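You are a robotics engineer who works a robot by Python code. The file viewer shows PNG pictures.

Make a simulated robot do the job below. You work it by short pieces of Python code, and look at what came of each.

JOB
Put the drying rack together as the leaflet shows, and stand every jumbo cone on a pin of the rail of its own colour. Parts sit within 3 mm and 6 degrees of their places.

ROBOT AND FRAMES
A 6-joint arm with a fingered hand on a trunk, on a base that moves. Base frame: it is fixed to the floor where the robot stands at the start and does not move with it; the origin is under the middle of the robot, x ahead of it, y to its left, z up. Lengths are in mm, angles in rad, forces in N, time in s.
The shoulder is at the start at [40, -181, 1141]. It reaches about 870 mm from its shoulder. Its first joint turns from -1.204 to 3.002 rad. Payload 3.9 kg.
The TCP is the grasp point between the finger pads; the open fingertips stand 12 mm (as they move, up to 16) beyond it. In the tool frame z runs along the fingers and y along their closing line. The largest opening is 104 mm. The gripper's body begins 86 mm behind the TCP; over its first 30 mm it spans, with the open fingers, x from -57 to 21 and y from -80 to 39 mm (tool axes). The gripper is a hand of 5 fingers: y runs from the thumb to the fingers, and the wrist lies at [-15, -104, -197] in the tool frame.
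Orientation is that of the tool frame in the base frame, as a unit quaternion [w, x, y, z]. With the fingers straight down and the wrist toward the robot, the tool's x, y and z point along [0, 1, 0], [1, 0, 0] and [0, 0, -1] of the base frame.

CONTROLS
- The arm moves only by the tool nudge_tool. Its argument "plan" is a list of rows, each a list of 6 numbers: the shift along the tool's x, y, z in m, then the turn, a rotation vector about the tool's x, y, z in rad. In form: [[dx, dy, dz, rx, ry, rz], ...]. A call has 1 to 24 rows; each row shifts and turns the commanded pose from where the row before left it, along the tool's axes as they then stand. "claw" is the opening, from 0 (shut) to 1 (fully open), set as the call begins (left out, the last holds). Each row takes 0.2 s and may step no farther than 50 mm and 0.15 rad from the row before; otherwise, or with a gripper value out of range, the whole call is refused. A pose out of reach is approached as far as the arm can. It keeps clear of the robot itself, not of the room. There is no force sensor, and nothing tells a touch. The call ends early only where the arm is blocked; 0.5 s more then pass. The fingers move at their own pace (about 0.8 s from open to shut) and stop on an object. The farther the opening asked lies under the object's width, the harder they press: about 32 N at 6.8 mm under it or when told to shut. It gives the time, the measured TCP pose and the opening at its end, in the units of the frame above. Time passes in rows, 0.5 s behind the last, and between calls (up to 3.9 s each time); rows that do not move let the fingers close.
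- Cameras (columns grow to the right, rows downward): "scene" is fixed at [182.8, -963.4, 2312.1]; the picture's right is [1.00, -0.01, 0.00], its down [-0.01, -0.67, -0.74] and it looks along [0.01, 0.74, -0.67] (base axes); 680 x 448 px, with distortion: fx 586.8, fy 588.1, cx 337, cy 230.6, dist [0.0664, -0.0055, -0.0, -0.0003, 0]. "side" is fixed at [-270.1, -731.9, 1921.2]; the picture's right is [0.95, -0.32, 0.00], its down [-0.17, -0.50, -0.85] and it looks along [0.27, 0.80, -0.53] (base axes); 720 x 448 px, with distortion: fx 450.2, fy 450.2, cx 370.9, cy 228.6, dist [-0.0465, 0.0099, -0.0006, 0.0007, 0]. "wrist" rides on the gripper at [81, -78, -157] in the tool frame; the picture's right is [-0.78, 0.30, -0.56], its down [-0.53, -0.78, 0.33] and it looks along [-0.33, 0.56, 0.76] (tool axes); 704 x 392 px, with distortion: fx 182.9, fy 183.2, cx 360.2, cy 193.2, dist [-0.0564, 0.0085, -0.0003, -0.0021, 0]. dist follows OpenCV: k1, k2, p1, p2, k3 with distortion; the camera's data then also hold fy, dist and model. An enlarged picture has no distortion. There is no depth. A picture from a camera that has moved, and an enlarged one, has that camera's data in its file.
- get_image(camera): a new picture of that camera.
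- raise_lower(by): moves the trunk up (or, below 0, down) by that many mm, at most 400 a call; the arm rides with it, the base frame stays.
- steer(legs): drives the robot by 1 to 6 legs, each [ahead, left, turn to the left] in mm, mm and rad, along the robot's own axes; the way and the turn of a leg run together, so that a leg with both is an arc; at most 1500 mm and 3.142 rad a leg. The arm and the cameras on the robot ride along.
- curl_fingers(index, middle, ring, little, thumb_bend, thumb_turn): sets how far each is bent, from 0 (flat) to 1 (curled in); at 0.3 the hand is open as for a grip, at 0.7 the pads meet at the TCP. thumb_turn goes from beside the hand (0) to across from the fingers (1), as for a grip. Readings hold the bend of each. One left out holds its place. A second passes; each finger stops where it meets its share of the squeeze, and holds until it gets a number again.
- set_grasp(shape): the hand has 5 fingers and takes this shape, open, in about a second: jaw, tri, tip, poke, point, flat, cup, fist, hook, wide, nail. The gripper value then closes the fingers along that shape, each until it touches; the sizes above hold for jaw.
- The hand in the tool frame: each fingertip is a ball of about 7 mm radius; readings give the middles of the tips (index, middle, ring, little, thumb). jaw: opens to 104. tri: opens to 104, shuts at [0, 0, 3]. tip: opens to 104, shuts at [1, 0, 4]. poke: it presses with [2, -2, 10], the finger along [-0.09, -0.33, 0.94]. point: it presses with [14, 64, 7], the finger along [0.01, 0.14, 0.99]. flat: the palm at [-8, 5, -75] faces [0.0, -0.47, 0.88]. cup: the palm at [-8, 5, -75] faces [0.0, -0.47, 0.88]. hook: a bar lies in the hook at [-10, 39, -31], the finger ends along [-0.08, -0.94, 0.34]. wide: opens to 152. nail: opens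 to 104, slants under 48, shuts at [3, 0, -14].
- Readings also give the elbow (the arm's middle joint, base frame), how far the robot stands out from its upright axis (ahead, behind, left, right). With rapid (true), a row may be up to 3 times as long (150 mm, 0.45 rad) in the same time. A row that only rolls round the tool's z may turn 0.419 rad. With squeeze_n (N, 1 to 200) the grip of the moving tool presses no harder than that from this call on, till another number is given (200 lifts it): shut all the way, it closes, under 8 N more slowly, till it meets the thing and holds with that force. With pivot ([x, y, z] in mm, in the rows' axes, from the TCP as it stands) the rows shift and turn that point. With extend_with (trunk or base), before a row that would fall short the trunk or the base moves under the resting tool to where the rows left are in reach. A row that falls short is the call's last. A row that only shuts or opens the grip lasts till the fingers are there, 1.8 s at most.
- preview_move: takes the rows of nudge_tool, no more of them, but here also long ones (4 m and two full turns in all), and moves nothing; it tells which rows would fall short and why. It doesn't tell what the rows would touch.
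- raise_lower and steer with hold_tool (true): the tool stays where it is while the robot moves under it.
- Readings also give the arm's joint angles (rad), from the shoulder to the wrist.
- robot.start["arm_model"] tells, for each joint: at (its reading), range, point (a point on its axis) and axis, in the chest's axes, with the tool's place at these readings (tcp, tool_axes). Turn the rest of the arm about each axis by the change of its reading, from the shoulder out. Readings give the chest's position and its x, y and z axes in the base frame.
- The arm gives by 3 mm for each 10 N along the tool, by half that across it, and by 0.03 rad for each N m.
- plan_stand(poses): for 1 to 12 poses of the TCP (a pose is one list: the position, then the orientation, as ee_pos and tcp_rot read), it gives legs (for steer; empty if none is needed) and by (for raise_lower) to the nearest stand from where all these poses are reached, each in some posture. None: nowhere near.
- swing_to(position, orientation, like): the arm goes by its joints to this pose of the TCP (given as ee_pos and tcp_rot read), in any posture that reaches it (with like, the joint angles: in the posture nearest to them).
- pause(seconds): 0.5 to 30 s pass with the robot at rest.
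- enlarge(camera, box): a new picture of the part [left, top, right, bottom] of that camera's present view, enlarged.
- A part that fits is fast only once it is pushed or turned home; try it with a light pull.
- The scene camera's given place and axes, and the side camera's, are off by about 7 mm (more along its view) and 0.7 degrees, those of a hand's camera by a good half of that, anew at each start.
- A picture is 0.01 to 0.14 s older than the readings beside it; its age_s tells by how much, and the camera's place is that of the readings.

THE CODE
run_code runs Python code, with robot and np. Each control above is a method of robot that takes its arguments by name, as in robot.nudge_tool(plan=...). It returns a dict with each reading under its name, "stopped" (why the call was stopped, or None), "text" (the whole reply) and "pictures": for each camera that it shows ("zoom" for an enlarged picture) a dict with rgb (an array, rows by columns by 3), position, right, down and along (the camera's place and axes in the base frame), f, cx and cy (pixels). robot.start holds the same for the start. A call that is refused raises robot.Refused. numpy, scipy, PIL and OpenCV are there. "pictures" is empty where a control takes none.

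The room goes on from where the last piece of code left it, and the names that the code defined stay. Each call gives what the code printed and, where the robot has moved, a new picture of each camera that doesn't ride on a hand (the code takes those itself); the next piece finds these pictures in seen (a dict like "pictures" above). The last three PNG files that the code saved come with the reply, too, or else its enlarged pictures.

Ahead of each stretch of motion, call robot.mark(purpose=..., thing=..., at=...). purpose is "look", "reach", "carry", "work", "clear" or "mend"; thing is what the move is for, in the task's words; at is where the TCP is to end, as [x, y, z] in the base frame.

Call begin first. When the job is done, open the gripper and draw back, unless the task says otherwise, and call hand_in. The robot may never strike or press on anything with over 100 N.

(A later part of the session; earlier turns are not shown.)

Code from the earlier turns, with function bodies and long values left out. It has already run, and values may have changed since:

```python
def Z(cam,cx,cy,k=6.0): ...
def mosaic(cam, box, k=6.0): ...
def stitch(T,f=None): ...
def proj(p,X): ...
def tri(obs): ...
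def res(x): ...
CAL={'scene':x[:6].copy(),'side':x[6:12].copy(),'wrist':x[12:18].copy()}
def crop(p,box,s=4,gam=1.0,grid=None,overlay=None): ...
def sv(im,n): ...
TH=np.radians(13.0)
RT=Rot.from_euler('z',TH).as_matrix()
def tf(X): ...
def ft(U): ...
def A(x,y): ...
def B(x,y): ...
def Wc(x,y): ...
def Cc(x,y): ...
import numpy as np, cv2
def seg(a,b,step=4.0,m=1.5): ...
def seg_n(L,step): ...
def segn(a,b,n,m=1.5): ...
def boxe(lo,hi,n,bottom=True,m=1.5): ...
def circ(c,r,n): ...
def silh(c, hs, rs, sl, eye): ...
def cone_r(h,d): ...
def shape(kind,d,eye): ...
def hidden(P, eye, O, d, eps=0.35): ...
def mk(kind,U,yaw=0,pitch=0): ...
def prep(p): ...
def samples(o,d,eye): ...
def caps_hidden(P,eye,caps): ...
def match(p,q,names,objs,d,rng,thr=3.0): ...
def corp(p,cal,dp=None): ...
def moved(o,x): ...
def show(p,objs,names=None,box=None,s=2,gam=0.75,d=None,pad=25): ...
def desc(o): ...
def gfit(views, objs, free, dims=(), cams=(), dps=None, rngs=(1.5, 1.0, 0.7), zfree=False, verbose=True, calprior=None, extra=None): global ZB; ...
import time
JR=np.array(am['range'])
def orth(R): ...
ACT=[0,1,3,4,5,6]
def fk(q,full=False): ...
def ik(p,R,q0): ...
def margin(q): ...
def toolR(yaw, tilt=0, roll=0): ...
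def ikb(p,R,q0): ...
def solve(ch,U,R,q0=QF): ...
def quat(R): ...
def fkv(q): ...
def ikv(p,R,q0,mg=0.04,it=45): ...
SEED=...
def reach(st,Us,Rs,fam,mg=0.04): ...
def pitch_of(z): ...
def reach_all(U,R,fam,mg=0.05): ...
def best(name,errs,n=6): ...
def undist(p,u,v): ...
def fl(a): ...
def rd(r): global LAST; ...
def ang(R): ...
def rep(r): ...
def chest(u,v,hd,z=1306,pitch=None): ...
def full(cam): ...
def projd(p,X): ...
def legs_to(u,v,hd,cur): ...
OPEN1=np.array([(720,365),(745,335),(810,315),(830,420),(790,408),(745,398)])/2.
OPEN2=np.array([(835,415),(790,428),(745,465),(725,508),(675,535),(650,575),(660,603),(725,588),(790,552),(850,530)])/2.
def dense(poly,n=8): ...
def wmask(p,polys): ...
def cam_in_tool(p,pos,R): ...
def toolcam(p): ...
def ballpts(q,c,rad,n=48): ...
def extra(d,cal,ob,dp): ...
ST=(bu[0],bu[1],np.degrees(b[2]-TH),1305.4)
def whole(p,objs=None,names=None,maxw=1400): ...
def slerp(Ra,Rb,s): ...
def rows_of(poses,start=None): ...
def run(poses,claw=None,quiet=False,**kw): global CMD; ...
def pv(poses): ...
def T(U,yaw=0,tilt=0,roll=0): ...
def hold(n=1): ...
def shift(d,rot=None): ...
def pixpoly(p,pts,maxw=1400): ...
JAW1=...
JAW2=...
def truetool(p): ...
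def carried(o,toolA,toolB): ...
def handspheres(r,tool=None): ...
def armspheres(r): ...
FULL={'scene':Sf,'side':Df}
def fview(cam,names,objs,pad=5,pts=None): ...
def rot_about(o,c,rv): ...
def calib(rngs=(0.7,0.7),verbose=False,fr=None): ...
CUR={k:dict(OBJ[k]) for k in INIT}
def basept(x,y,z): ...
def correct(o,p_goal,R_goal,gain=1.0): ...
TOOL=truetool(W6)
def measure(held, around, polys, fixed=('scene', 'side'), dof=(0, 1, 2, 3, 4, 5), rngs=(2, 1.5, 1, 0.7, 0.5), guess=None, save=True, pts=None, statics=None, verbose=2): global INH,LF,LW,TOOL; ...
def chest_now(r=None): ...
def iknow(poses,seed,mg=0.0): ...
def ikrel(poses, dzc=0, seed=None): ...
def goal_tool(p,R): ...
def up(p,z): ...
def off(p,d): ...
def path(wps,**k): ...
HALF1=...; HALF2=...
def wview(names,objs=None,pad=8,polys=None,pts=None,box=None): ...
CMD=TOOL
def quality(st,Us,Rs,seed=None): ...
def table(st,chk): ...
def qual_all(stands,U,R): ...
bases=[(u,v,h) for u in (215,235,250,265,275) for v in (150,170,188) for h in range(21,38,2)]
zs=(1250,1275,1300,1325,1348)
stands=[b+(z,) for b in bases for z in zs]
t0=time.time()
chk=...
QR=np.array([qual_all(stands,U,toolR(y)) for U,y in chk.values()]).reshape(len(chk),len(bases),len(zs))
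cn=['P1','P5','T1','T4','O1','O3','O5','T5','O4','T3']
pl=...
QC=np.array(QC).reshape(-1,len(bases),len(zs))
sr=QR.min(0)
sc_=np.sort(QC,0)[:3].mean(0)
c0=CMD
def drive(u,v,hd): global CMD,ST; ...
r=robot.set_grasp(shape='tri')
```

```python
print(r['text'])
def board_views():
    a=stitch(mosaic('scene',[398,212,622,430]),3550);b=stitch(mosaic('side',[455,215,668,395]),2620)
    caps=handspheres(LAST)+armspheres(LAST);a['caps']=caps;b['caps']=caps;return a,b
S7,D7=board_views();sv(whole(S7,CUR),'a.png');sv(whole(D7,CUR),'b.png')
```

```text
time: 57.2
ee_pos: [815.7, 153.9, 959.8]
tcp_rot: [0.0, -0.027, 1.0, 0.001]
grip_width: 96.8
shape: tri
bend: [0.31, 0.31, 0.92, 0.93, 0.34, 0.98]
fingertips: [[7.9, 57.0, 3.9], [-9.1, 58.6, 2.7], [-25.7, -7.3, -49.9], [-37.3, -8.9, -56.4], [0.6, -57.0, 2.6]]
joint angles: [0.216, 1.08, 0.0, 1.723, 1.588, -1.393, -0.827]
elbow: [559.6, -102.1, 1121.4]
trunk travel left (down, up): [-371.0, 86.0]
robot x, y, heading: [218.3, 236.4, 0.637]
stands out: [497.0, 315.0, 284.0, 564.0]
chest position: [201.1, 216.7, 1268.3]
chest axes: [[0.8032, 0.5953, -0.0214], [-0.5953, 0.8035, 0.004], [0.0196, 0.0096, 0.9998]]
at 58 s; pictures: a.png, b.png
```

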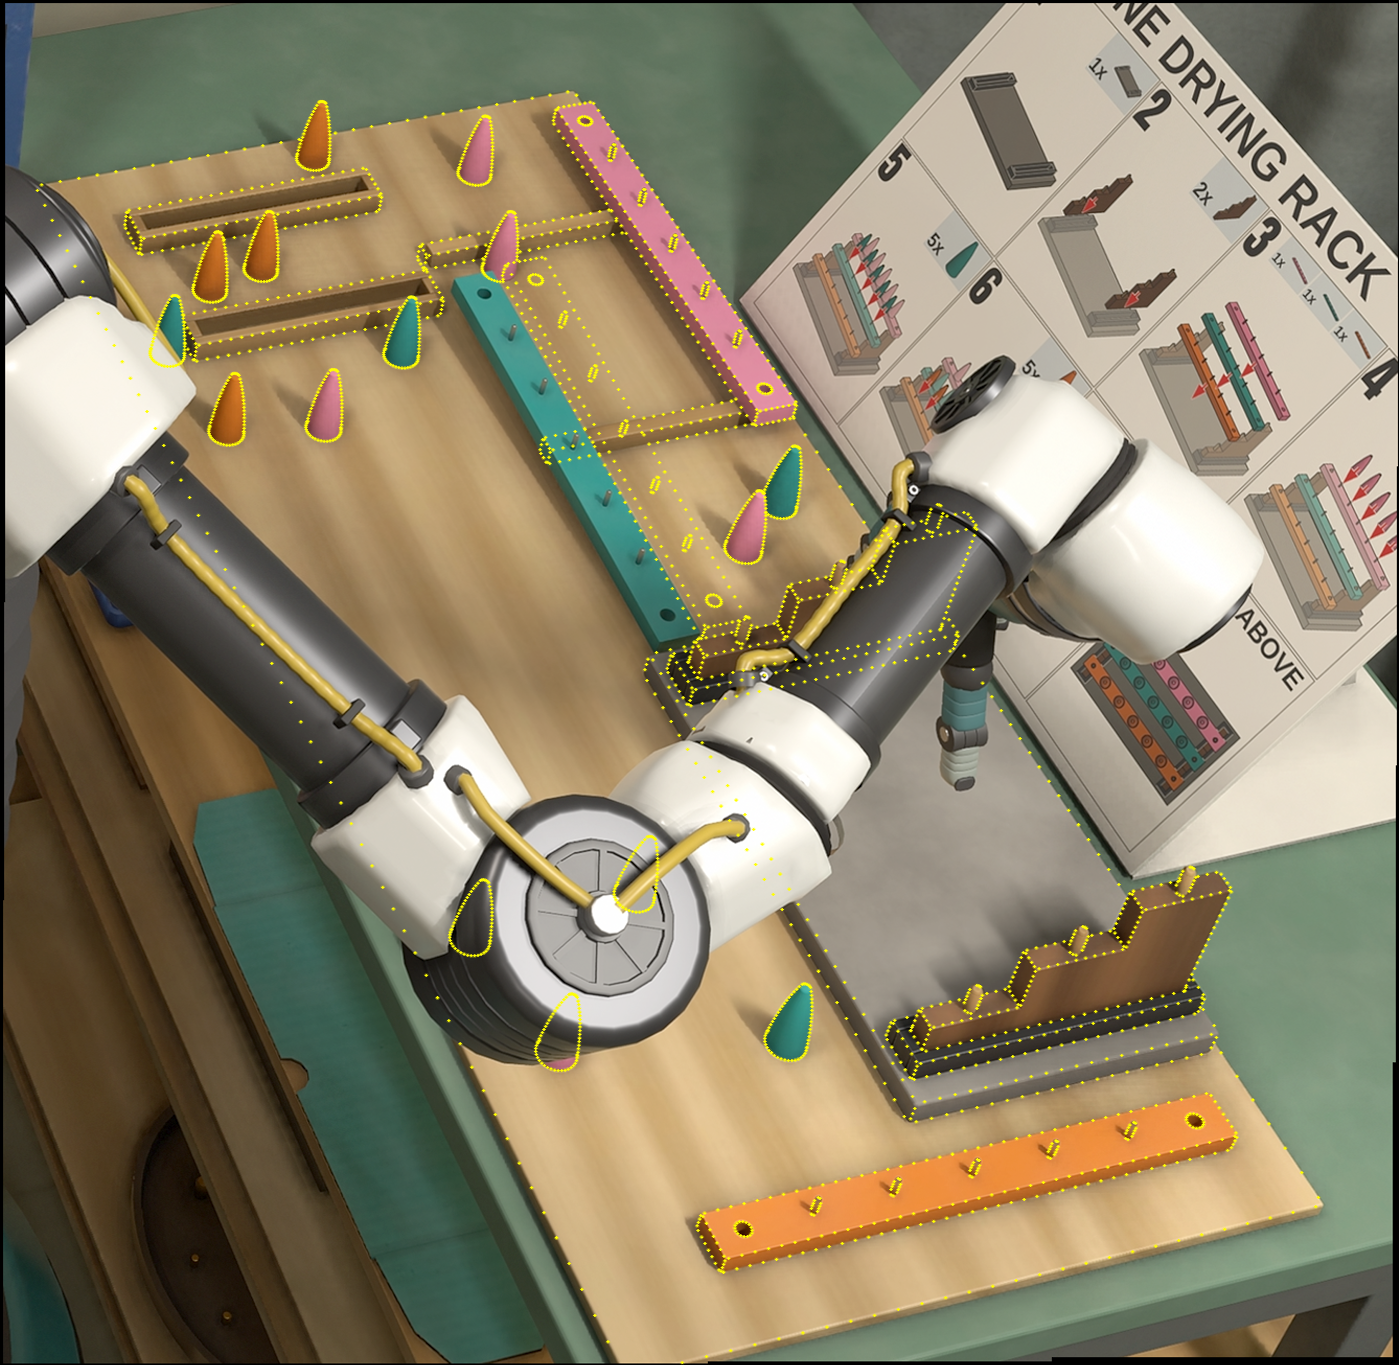

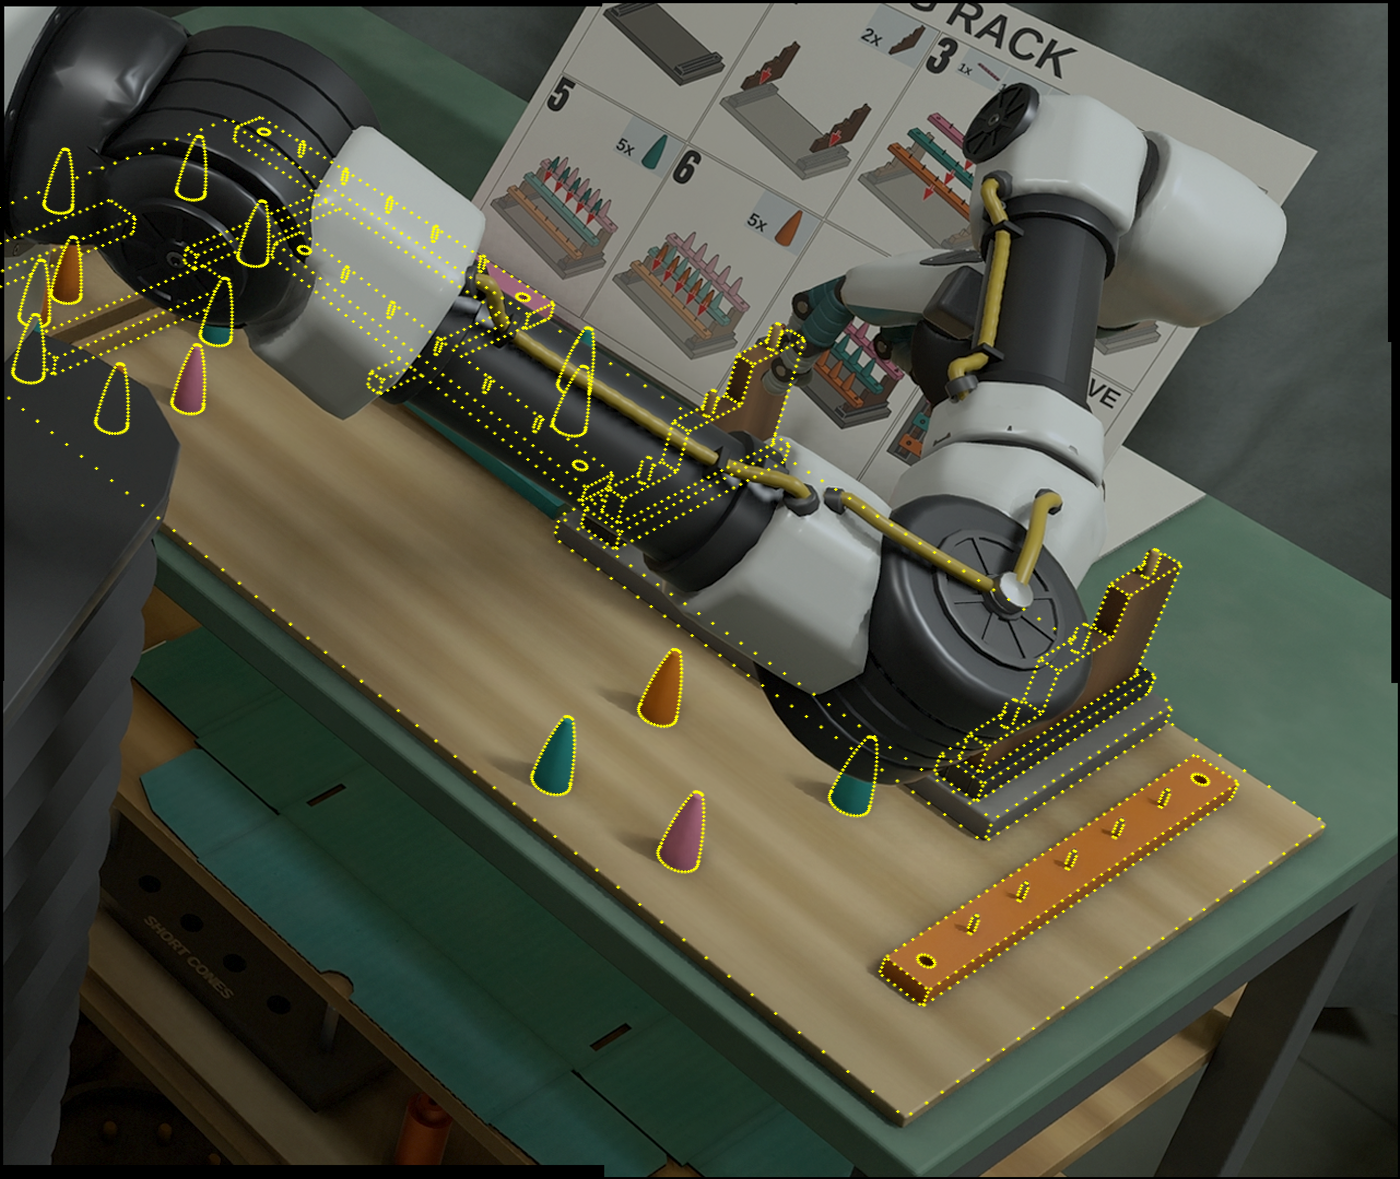

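```python
CUR['rt']=dict(CUR['rt'],p=CUR['rt']['p']+RT@[-29,-1,0]);W7=LW
gfit([(S7,['rt','sA','sB']),(D7,['sB']),(W7,['rt','sA','sB'])],CUR,{'rt':[0,1,2,3,4,5],'sA':[0,1,3,5],'sB':[0,1,3,5]},rngs=(3,2,1.5,1,0.7),verbose=2)
sv(show(S7,CUR,['rt'],s=2.5),'a.png')
def pathq(ps):
    q,e,s,m=quality(ST,[tf(p) for p,R in ps],[R for p,R in ps]);return f"n={len(ps)} err {e.max():.0f} sv {s.min():.0f} margin {m.min():.2f} q4 {q[:,2].min():.2f}..{q[:,2].max():.2f} maxdq {np.abs(np.diff(q,axis=0)).max() if len(ps)>1 else 0:.2f}"
CMD=TOOL;ro=tf(CUR['ro']['p']);g=T(ro+[0,1.2,11],90,2.5)
ps=path([T([797,-110,88],88,2),up(g,66),up(g,17)],vmax=45,acc=16,alat=20,blend=20,v0=14,v1=8);print(pathq(ps),pathq([g]),[tf(p[0]).round(0).tolist() for p in ps])
```

```text
rt [807.03, 242.35, 11.24, 91.22, -4.9, -0.09] sd [0.12, 0.19, 0.22, 0.07, 0.38, 0.05] [('sc', 235, 237), ('wr', 157, 168)]
sA [865.12, 77.87, 16.0, 0.42, 0.0, -0.11] sd [0.1, 0.3, 0.37, 0.15] [('sc', 52, 67), ('wr', 83, 92)]
sB [864.87, -151.97, 16.0, 0.09, 0.0, -0.22] sd [0.1, 0.17, 0.16, 0.09] [('sc', 147, 185), ('si', 71, 114), ('wr', 17, 27)]
n 873 med 0.45 inl 0.87
n=10 err 0 sv 34 margin 0.44 q4 0.95..1.68 maxdq 0.17 n=1 err 0 sv 31 margin 0.43 q4 0.87..0.87 maxdq 0.00 [[825.0, -43.0, 144.0], [816.0, -64.0, 127.0], [804.0, -92.0, 103.0], [797.0, -120.0, 88.0], [796.0, -157.0, 83.0], [795.0, -189.0, 79.0], [795.0, -208.0, 72.0], [795.0, -213.0, 56.0], [795.0, -213.0, 36.0], [795.0, -213.0, 28.0]]
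at 58 s; pictures: a.png
```

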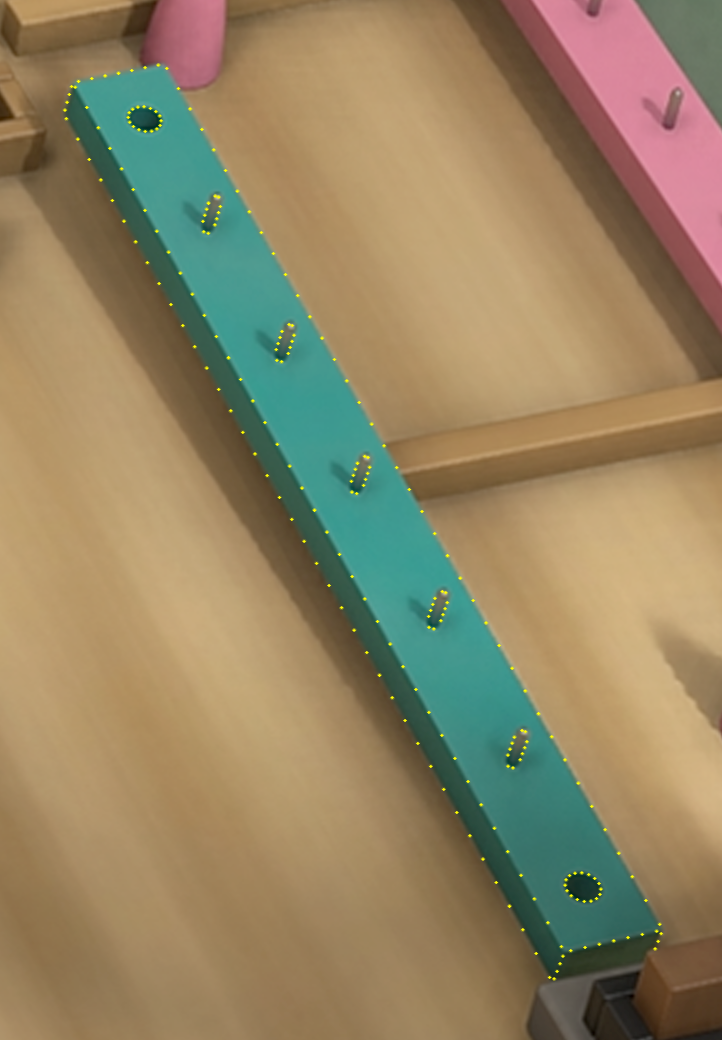

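```python
r=run(ps,claw=0.35);print(r['fingertips'],r['joint angles'])
measure(None,[],[HALF1,HALF2,JAW2]);print('want',tf(g[0]))
```

```text
t 60.6 U [ 794.08 -212.37   25.21] [89.76  2.77  0.04] err [-0.71  0.24 -2.79] [ 0.27  0.04 -0.24] w 36.1
[[8.4, 23.8, 4.1], [-8.5, 25.1, 4.1], [-24.5, -6.9, -55.3], [-36.3, -7.8, -61.9], [0.1, -26.5, 2.7]] [0.192, 1.072, 0.0, 1.002, 1.745, -1.534, -1.707]
dp 0 [-0.31, -0.31, 0.31] [0.076, 0.024, 0.038]
n 455 med 0.51 inl 0.79
tool [ 794.44 -213.04   26.03] [89.89  2.79 -0.07] vs cmd [-0.34 -0.43 -1.97] inhand 
want [ 794.78 -212.61   11.  ]
at 61 s; pictures: scene, side, a.png
```

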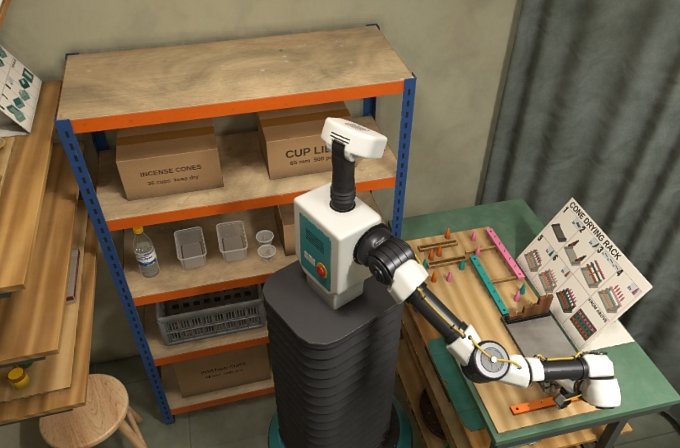

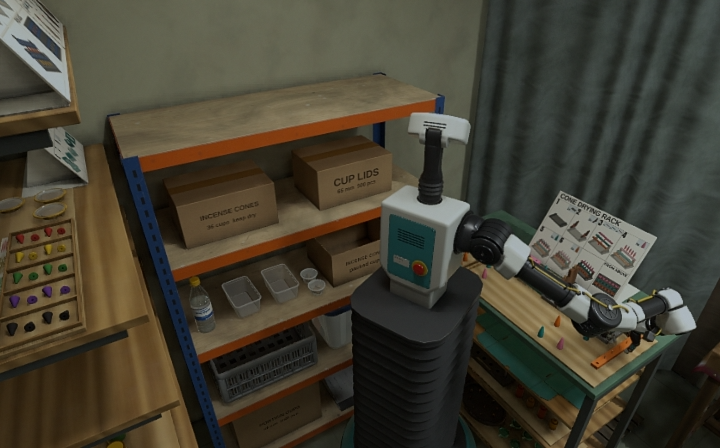

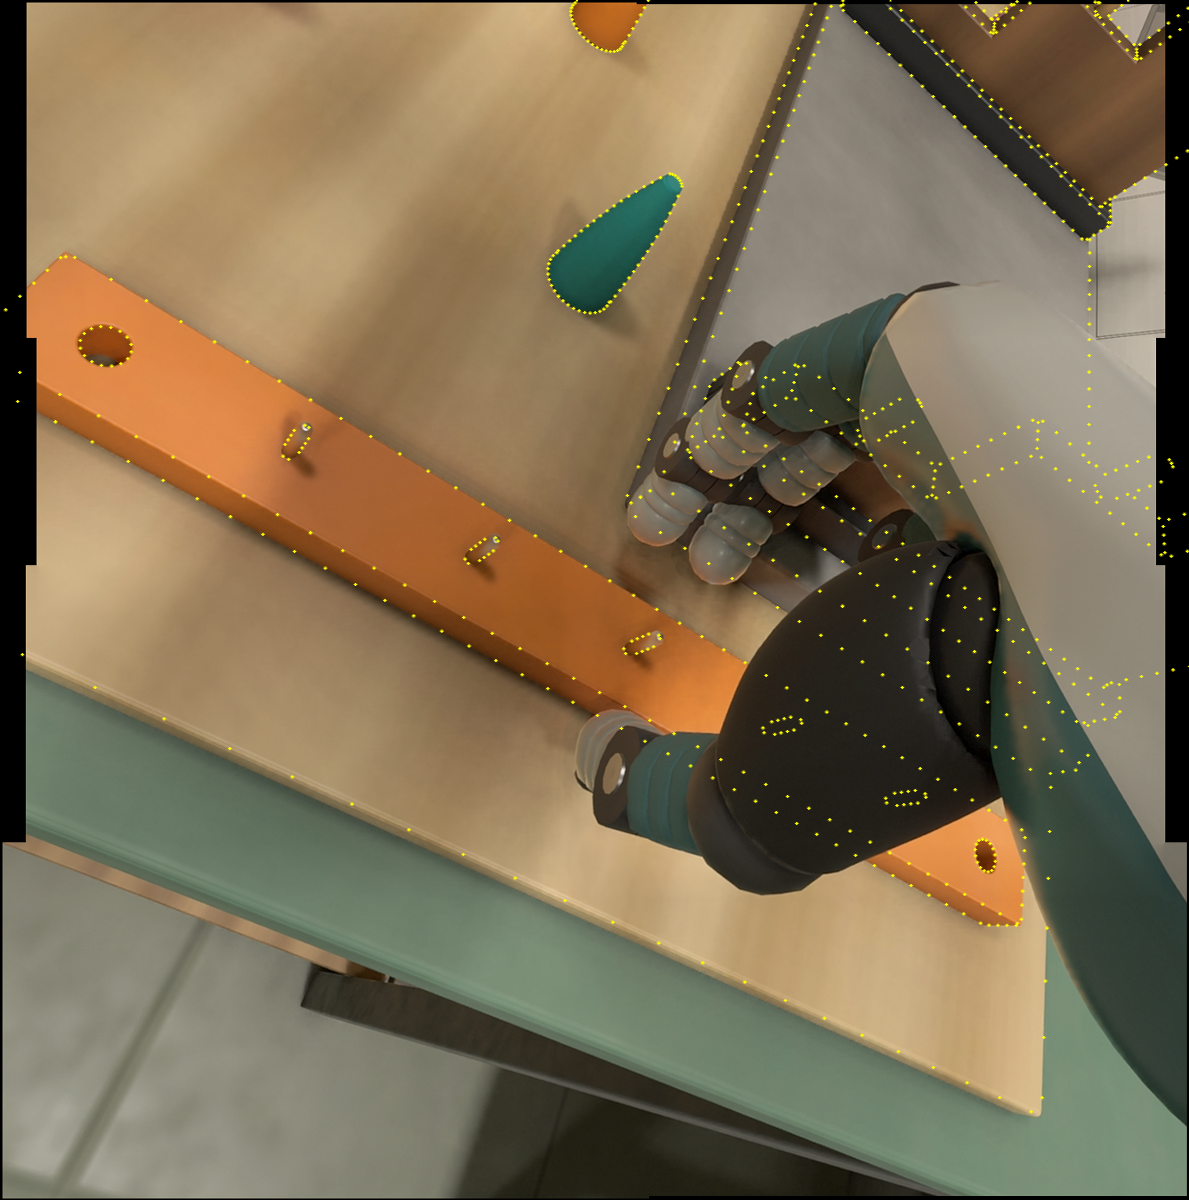

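```python
CMD=TOOL;g=T(ro+[0,1.0,11.2],90,2.2)
r=run([(CMD[0]+(g[0]-CMD[0])*s,g[1]) for s in (0.45,0.85,1.0)])
r=run(hold(2),claw=0,squeeze_n=16);print(r['fingertips'],r['bend'])
measure(None,[],[HALF1,HALF2,JAW1,JAW2],save=False,statics=[k for k in CUR if k!='ro'])
gfit([(LW,['ro'])],CUR,{'ro':[0,1,2,3,4,5]},rngs=(2,1.5,1,0.7,0.5),verbose=2);INH=(TOOL[1].T@(CUR['ro']['p']-TOOL[0]),TOOL[1].T@CUR['ro']['R']);print(INH[0])
sv(whole(LW,CUR,maxw=1200),'a.png')
```

```text
t 61.7 U [ 794.18 -212.39   18.81] [89.99  2.76 -0.08] err [-0.61  0.42  7.61] [ 0.56 -0.08 -0.02] w 36.8
t 63.2 U [ 794.9  -209.28   19.51] [89.99  2.76 -0.08] err [0.11 3.53 8.31] [ 0.56 -0.08 -0.02] w 19.7
[[8.4, 17.4, 3.8], [-7.8, 17.7, 5.2], [-24.5, -6.9, -55.3], [-36.3, -7.8, -61.9], [0.2, -20.3, 2.9]] [0.61, 0.61, 0.95, 0.96, 0.62, 1.0]
dp 0 [-0.72, -0.77, 0.84] [-0.006, 0.048, 0.023]
n 275 med 0.55 inl 0.75
tool [ 795.27 -210.51   18.63] [90.13  2.8  -0.32] vs cmd [0.49 2.29 7.43] inhand 
ro [794.0, -211.92, 0.63, -0.81, -2.42, 12.59] sd [0.25, 0.7, 1.69, 1.0, 1.12, 0.47] [('wr', 58, 133)]
n 61 med 0.23 inl 0.95
[ 1.38 -2.27 17.9 ]
at 63 s; pictures: scene, side, a.png
```

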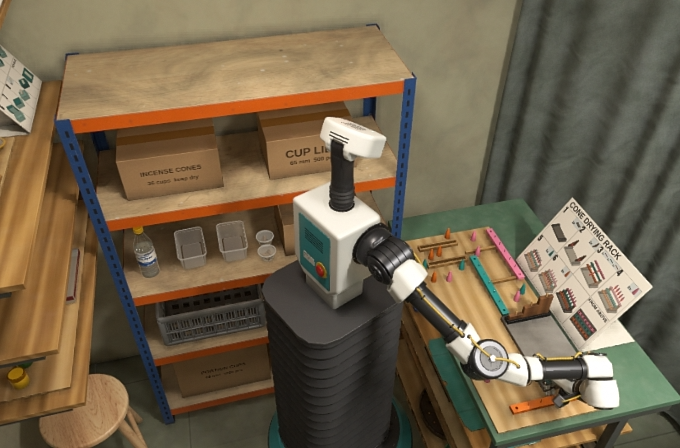

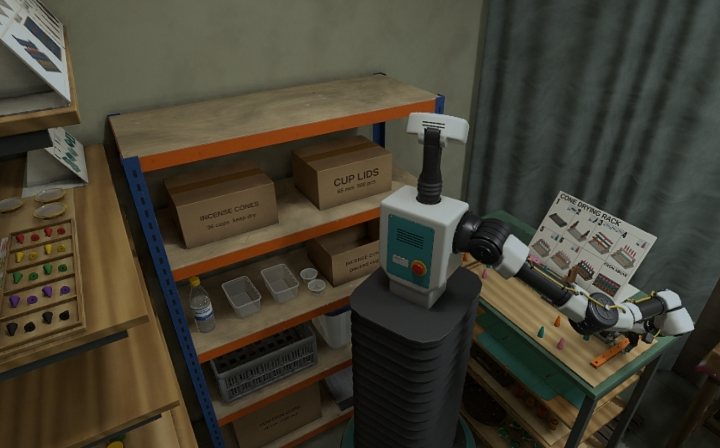

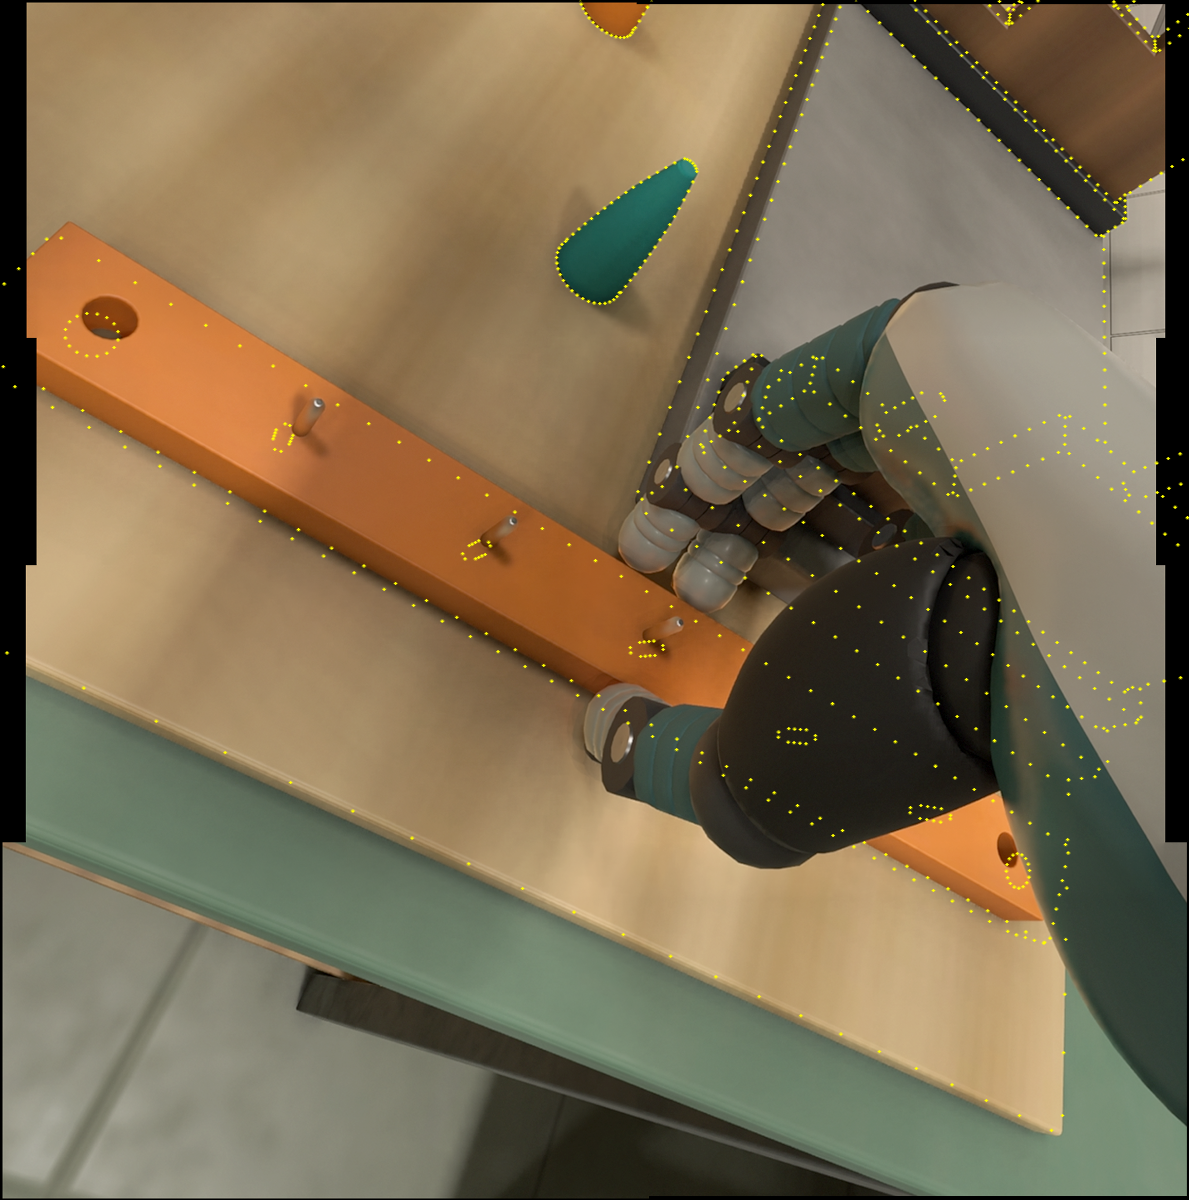

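```python
print(r['text'])
tp=np.array(r['fingertips'])@TOOL[1].T+TOOL[0];print(tf(tp))
ims=[]
for cam in ('scene','side'):
    uv,_=projd(FULL[cam],TOOL[0]+[0,0,25]);z=Z(cam,*uv[0]);q=corp(z,CAL);ov=[(proj(q,ballpts(q,t,7)),(255,255,0)) for t in tp];ims.append(crop(z,[0,0,680,448],2,0.6,None,ov))
sv(ims[0],'a.png');sv(ims[1],'b.png')
```

```text
time: 63.2
ee_pos: [821.6, -25.1, 826.8]
tcp_rot: [-0.002, -0.113, 0.993, 0.024]
grip_width: 19.7
shape: tri
bend: [0.61, 0.61, 0.95, 0.96, 0.62, 1.0]
fingertips: [[8.4, 17.4, 3.8], [-7.8, 17.7, 5.2], [-24.5, -6.9, -55.3], [-36.3, -7.8, -61.9], [0.2, -20.3, 2.9]]
joint angles: [0.232, 1.038, 0.0, 0.956, 1.7, -1.55, -1.735]
elbow: [561.6, -92.8, 1109.0]
joints allow a turn about the tool's z of: [1.047, -0.349]
trunk travel left (down, up): [-371.0, 86.0]
robot x, y, heading: [218.3, 236.5, 0.637]
stands out: [395.0, 316.0, 284.0, 738.0]
chest position: [199.3, 217.0, 1267.9]
chest axes: [[0.8032, 0.5954, -0.0206], [-0.5955, 0.8034, 0.0024], [0.018, 0.0103, 0.9998]]
[[ 786.86 -192.97   15.64]
 [ 803.06 -192.57   14.34]
 [ 819.49 -220.06   73.66]
 [ 831.25 -221.26   80.28]
 [ 795.14 -230.65   14.74]]
at 63 s; pictures: a.png, b.png
```

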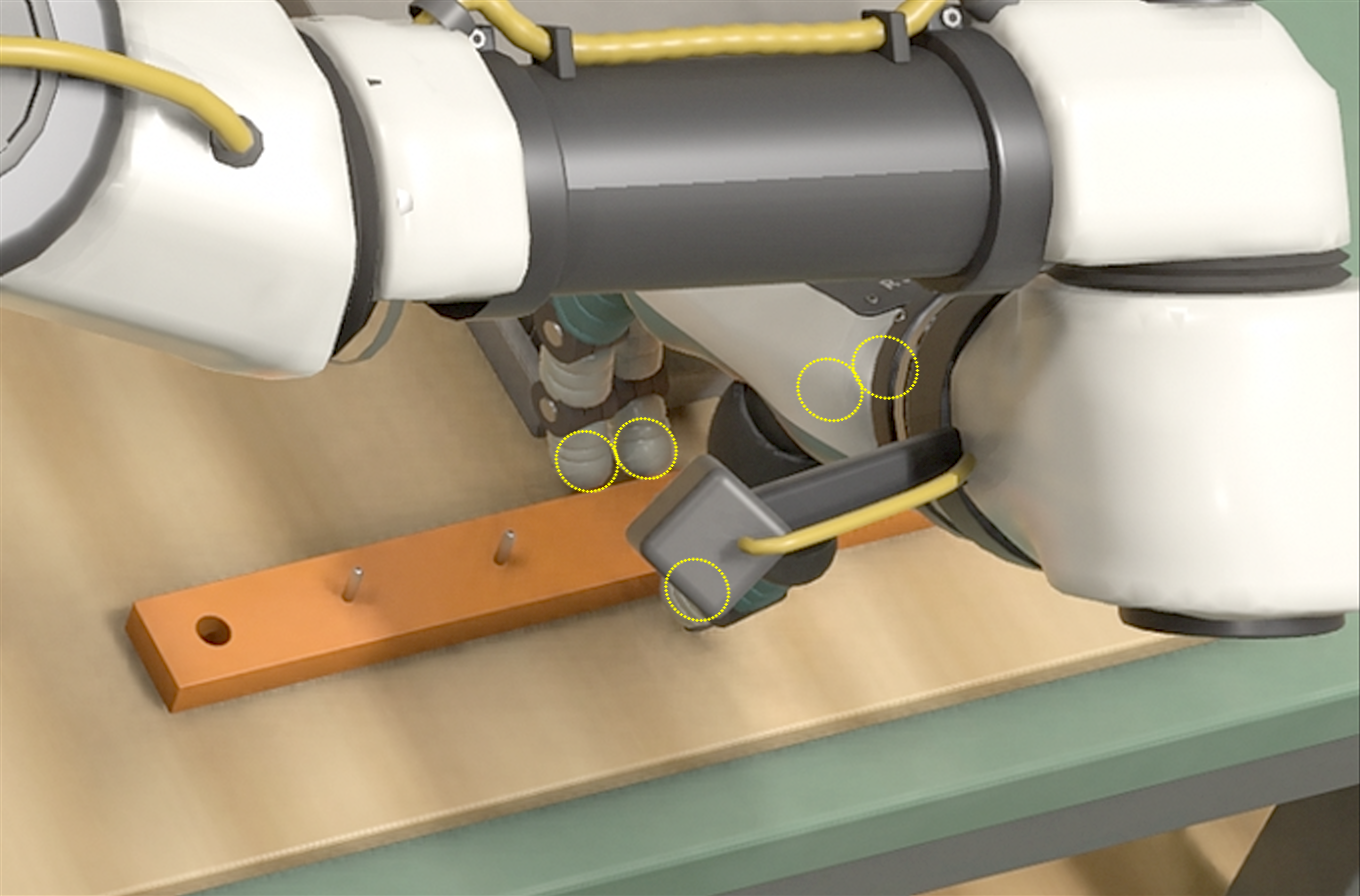

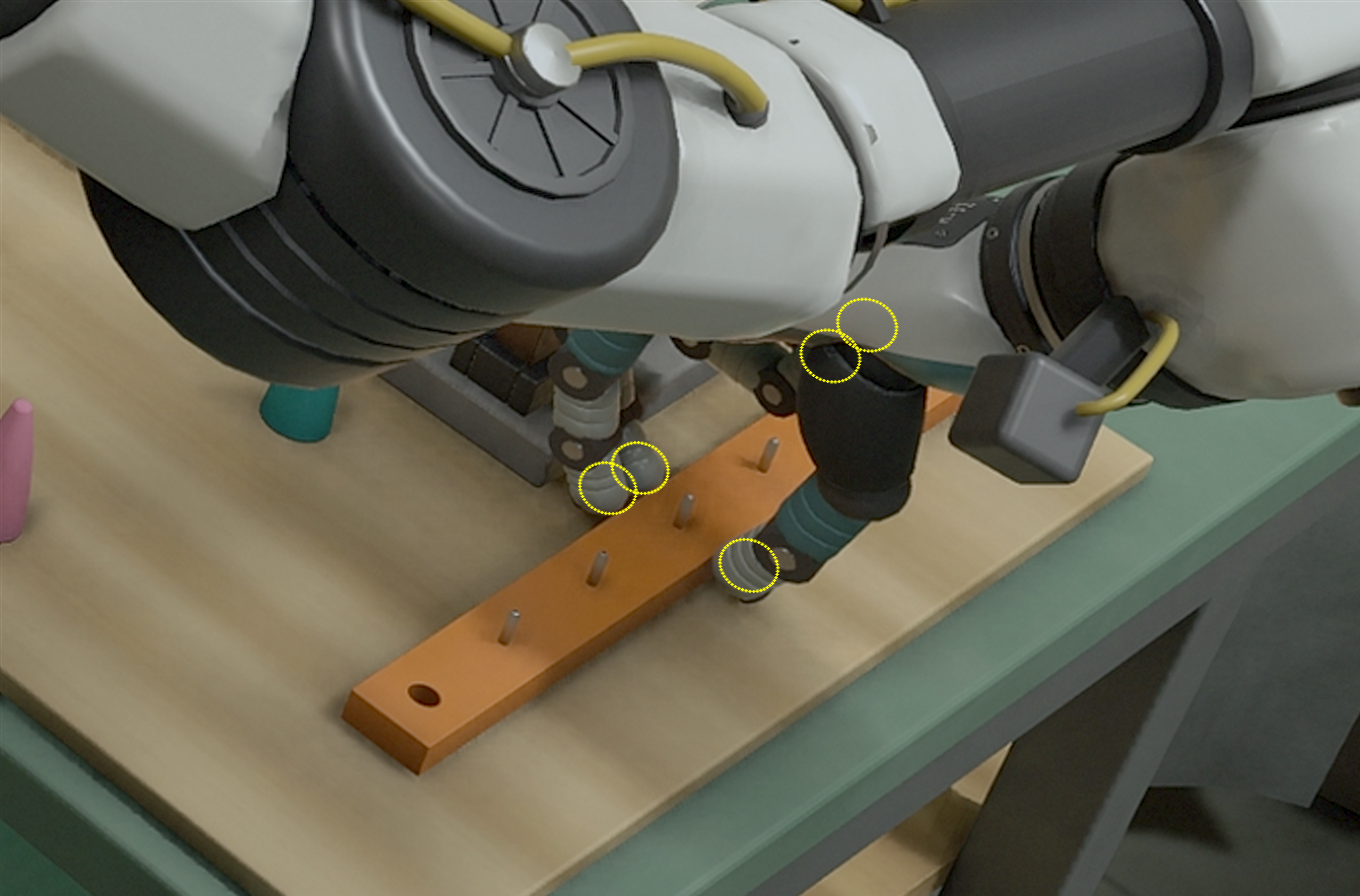

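```python
for dz in (4,8,15): print(dz,robot.preview_move(plan=[[0,0,dz/1000,0,0,0]])['text'])
print(ikrel([(TOOL[0]-[0,0,d],TOOL[1]) for d in (-7,0,4,8)]))
for cam in ('scene','side'):
    p=full(cam);sv(cv2.resize(p['rgb'][220:448,400:720],None,fx=4,fy=4,interpolation=cv2.INTER_CUBIC),'a.png' if cam=='scene' else 'b.png')
sv(cv2.resize(LW['full']['rgb'],None,fx=2,fy=2,interpolation=cv2.INTER_CUBIC),'c.png')
```

```text
4 every row is in reach
fingertips at the last pose, as now bent (base frame): [[810.0, -12.0, 812.0], [826.0, -8.0, 811.0], [849.0, -31.0, 870.0], [860.0, -30.0, 877.0], [827.0, -47.0, 812.0]]
8 every row is in reach
fingertips at the last pose, as now bent (base frame): [[810.0, -12.0, 808.0], [826.0, -8.0, 807.0], [849.0, -31.0, 866.0], [860.0, -30.0, 873.0], [827.0, -47.0, 808.0]]
15 every row is in reach
fingertips at the last pose, as now bent (base frame): [[810.0, -12.0, 801.0], [826.0, -8.0, 800.0], [849.0, -31.0, 859.0], [860.0, -29.0, 866.0], [827.0, -47.0, 801.0]]
[[ 0.21  1.06  0.98  1.72 -1.54 -1.72  0.  ]
 [ 0.23  1.04  0.96  1.7  -1.55 -1.74  0.  ]
 [ 0.24  1.03  0.94  1.69 -1.55 -1.75  0.  ]
 [ 0.26  1.02  0.92  1.67 -1.56 -1.76  0.  ]]
at 63 s; pictures: scene, side, a.png, b.png, c.png
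```

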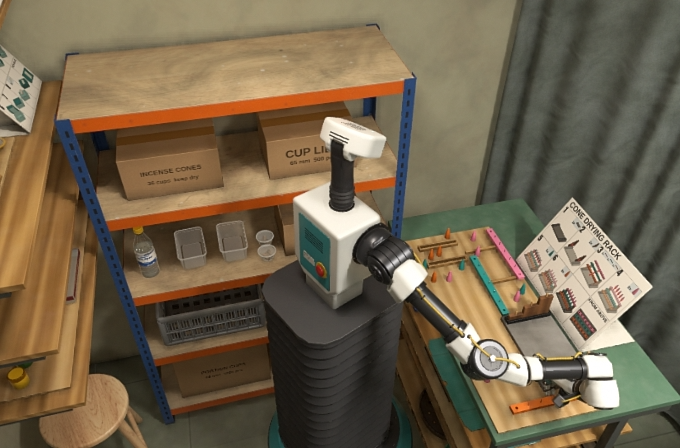

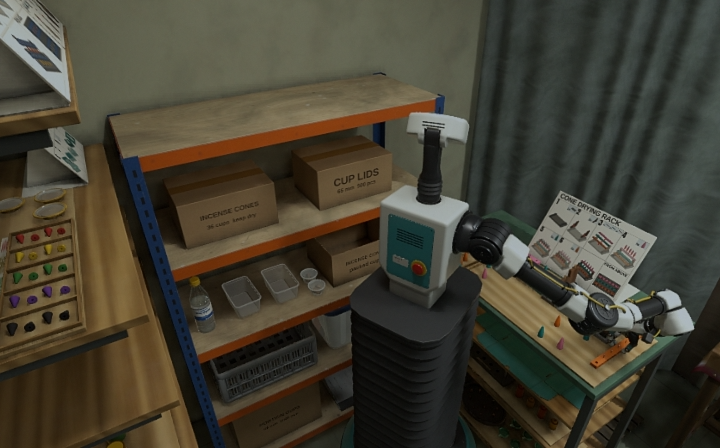

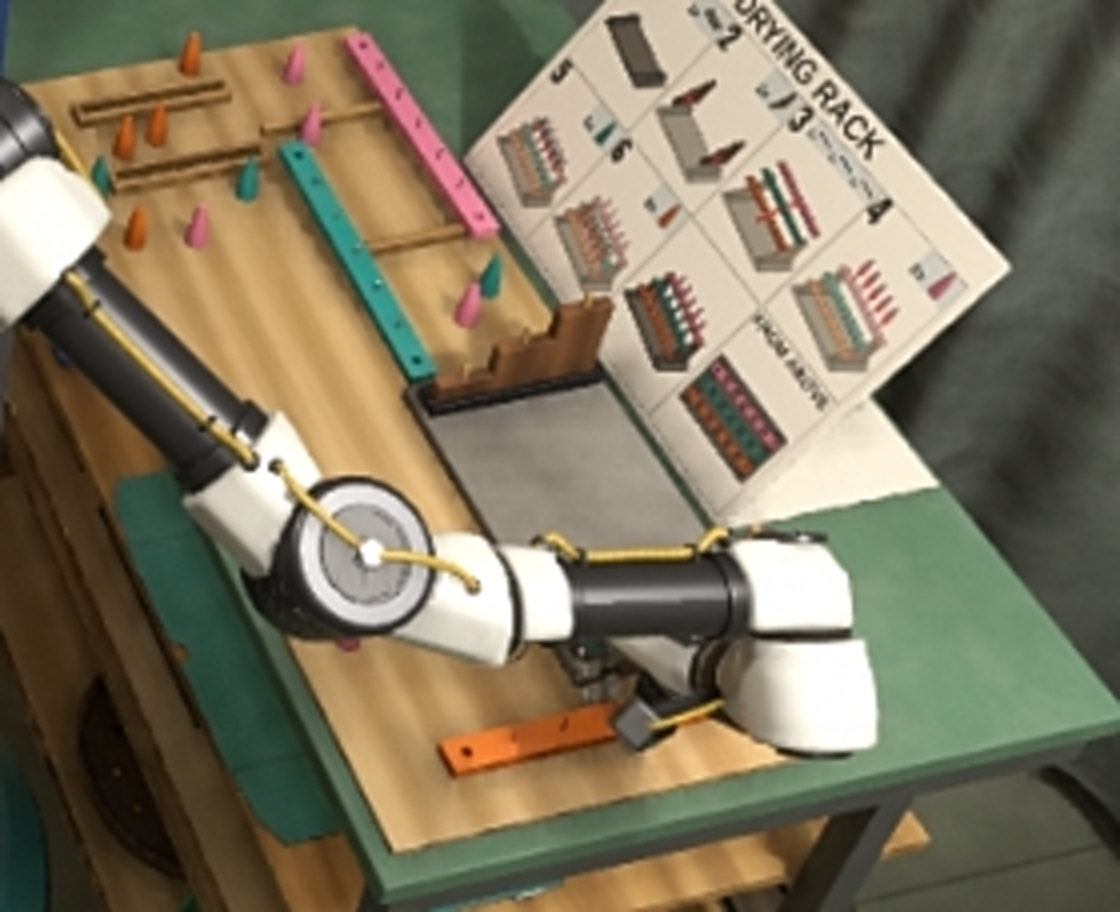

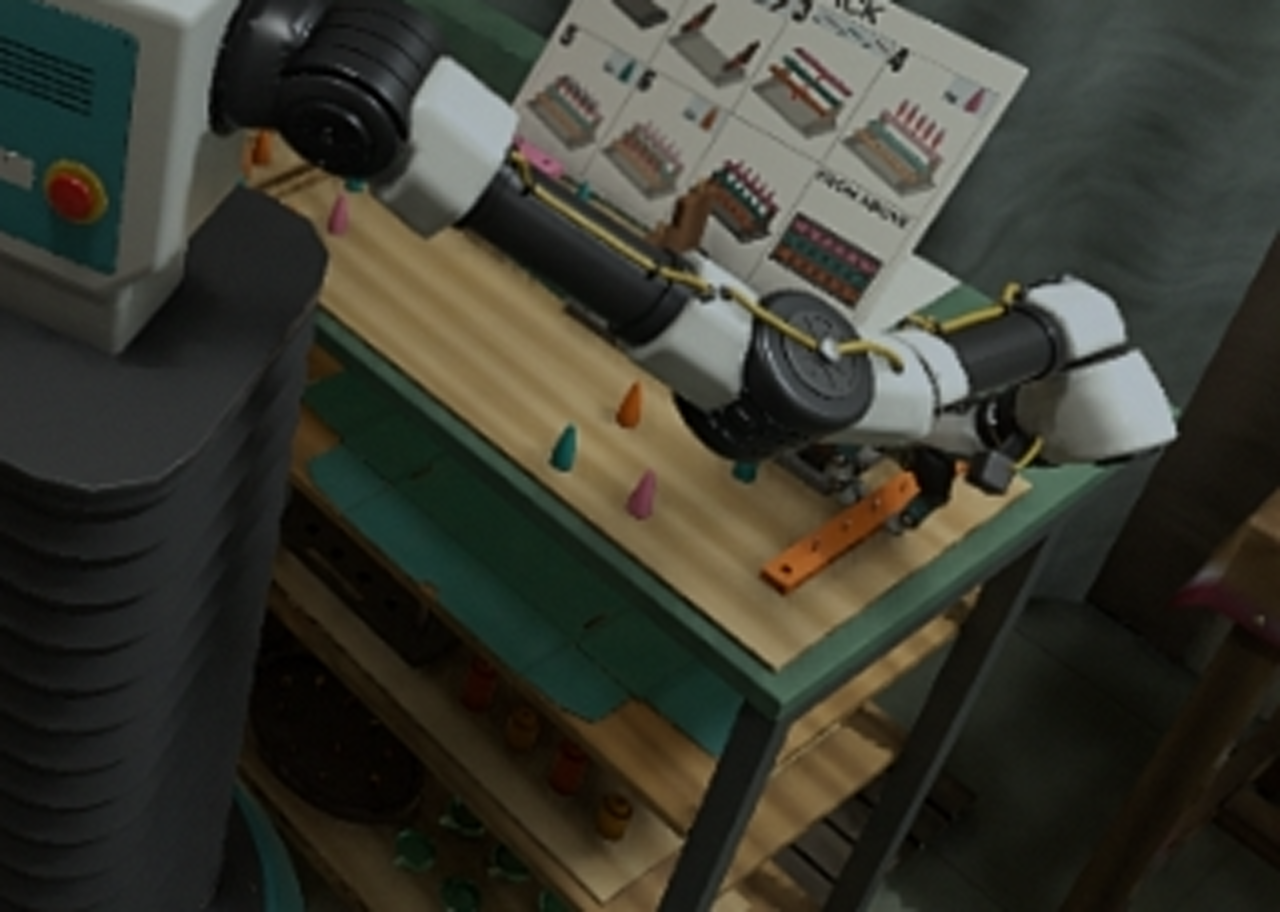

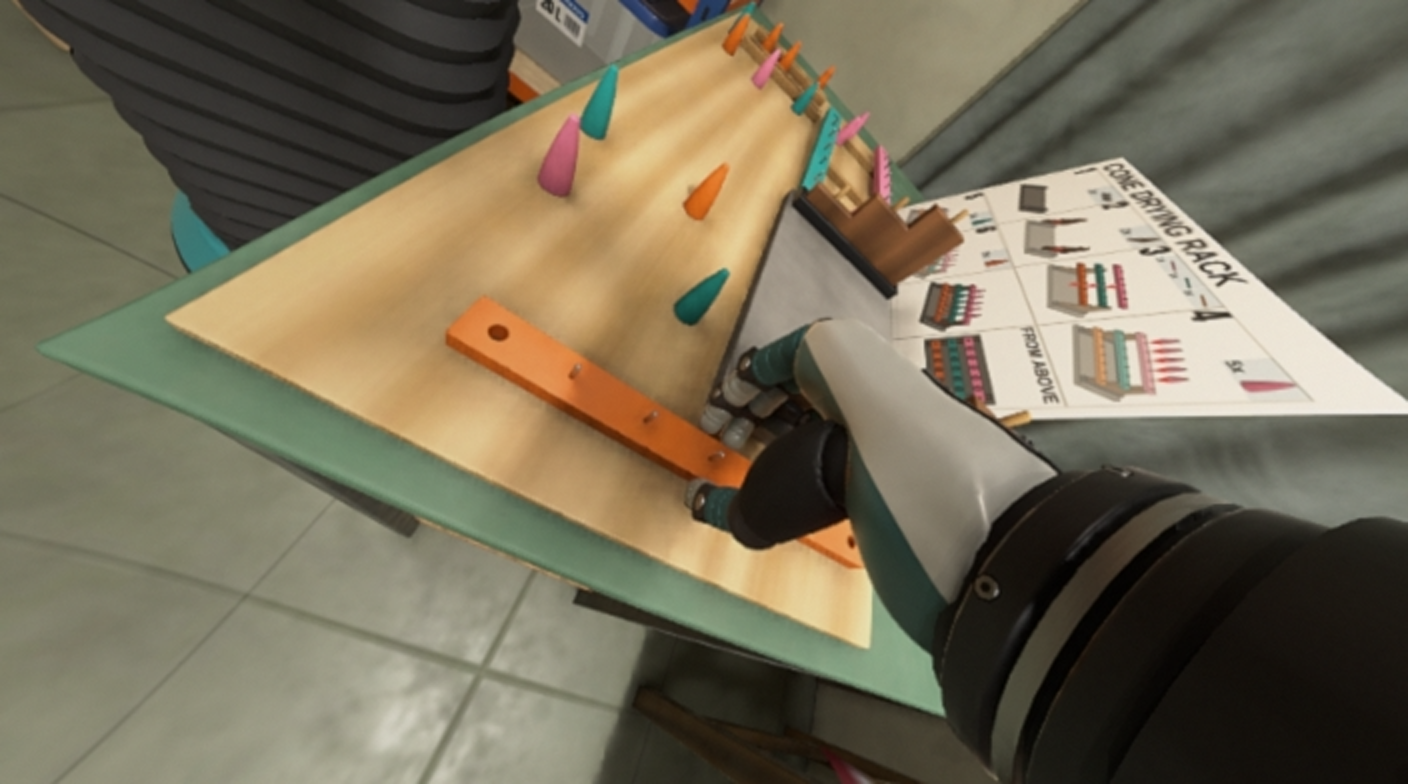

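```python
zz={}
for cam in ('scene','side'):
    uv,_=projd(FULL[cam],TOOL[0]+[0,0,25]);zz[cam]=Z(cam,*uv[0])
qs,qd,qw=corp(zz['scene'],CAL),corp(zz['side'],CAL),corp(LW,CAL);s_=min(2,1200/max(LW['rgb'].shape[:2]))
def intool(X): return (X-TOOL[0])@TOOL[1]
for n,a,b,c in [('DIP',(547,409),(572,450),(663,468)),('PIP',(552,333),(574,378),(735,397)),('thumbIP',None,(785,563),(622,741)),('ringDIP',None,(772,394),None)]:
    o=[(q,x[0]/k,x[1]/k) for q,x,k in ((qs,a,2),(qd,b,2),(qw,c,s_)) if x]
    if len(o)>1: X,e=tri(o);print(n,tf(X),intool(X),e)
print('ring joint', intool(tri([(qd,772/2,394/2),(qw,885/s_,535/s_)])[0]),tri([(qd,772/2,394/2),(qw,885/s_,535/s_)])[1])
sv(np.hstack([crop(zz['side'],[200,120,400,290],4,0.5),crop(zz['scene'],[220,120,380,290],4,0.5)]),'a.png')
sv(crop(LW,[590/s_,330/s_,930/s_,660/s_],2.5,0.5),'b.png')
sv(show(zz['side'],CUR,['base','sB'],box=[180,100,420,300],s=5,gam=0.5),'c.png')
```

```text
DIP [ 778.02 -184.02   27.96] [17.15 26.95 -8.12] [0.1, 0.3, 0.4]
PIP [ 776.63 -178.14   51.8 ] [ 18.4   34.   -31.65] [0.1, 0.2, 0.3]
thumbIP [ 787.64 -240.64   30.05] [  7.63 -29.52 -12.91] [0.7, 0.7]
ring joint [ 14.15  -9.73 -71.49] [4.8, 4.8]
at 63 s; pictures: a.png, b.png, c.png
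```

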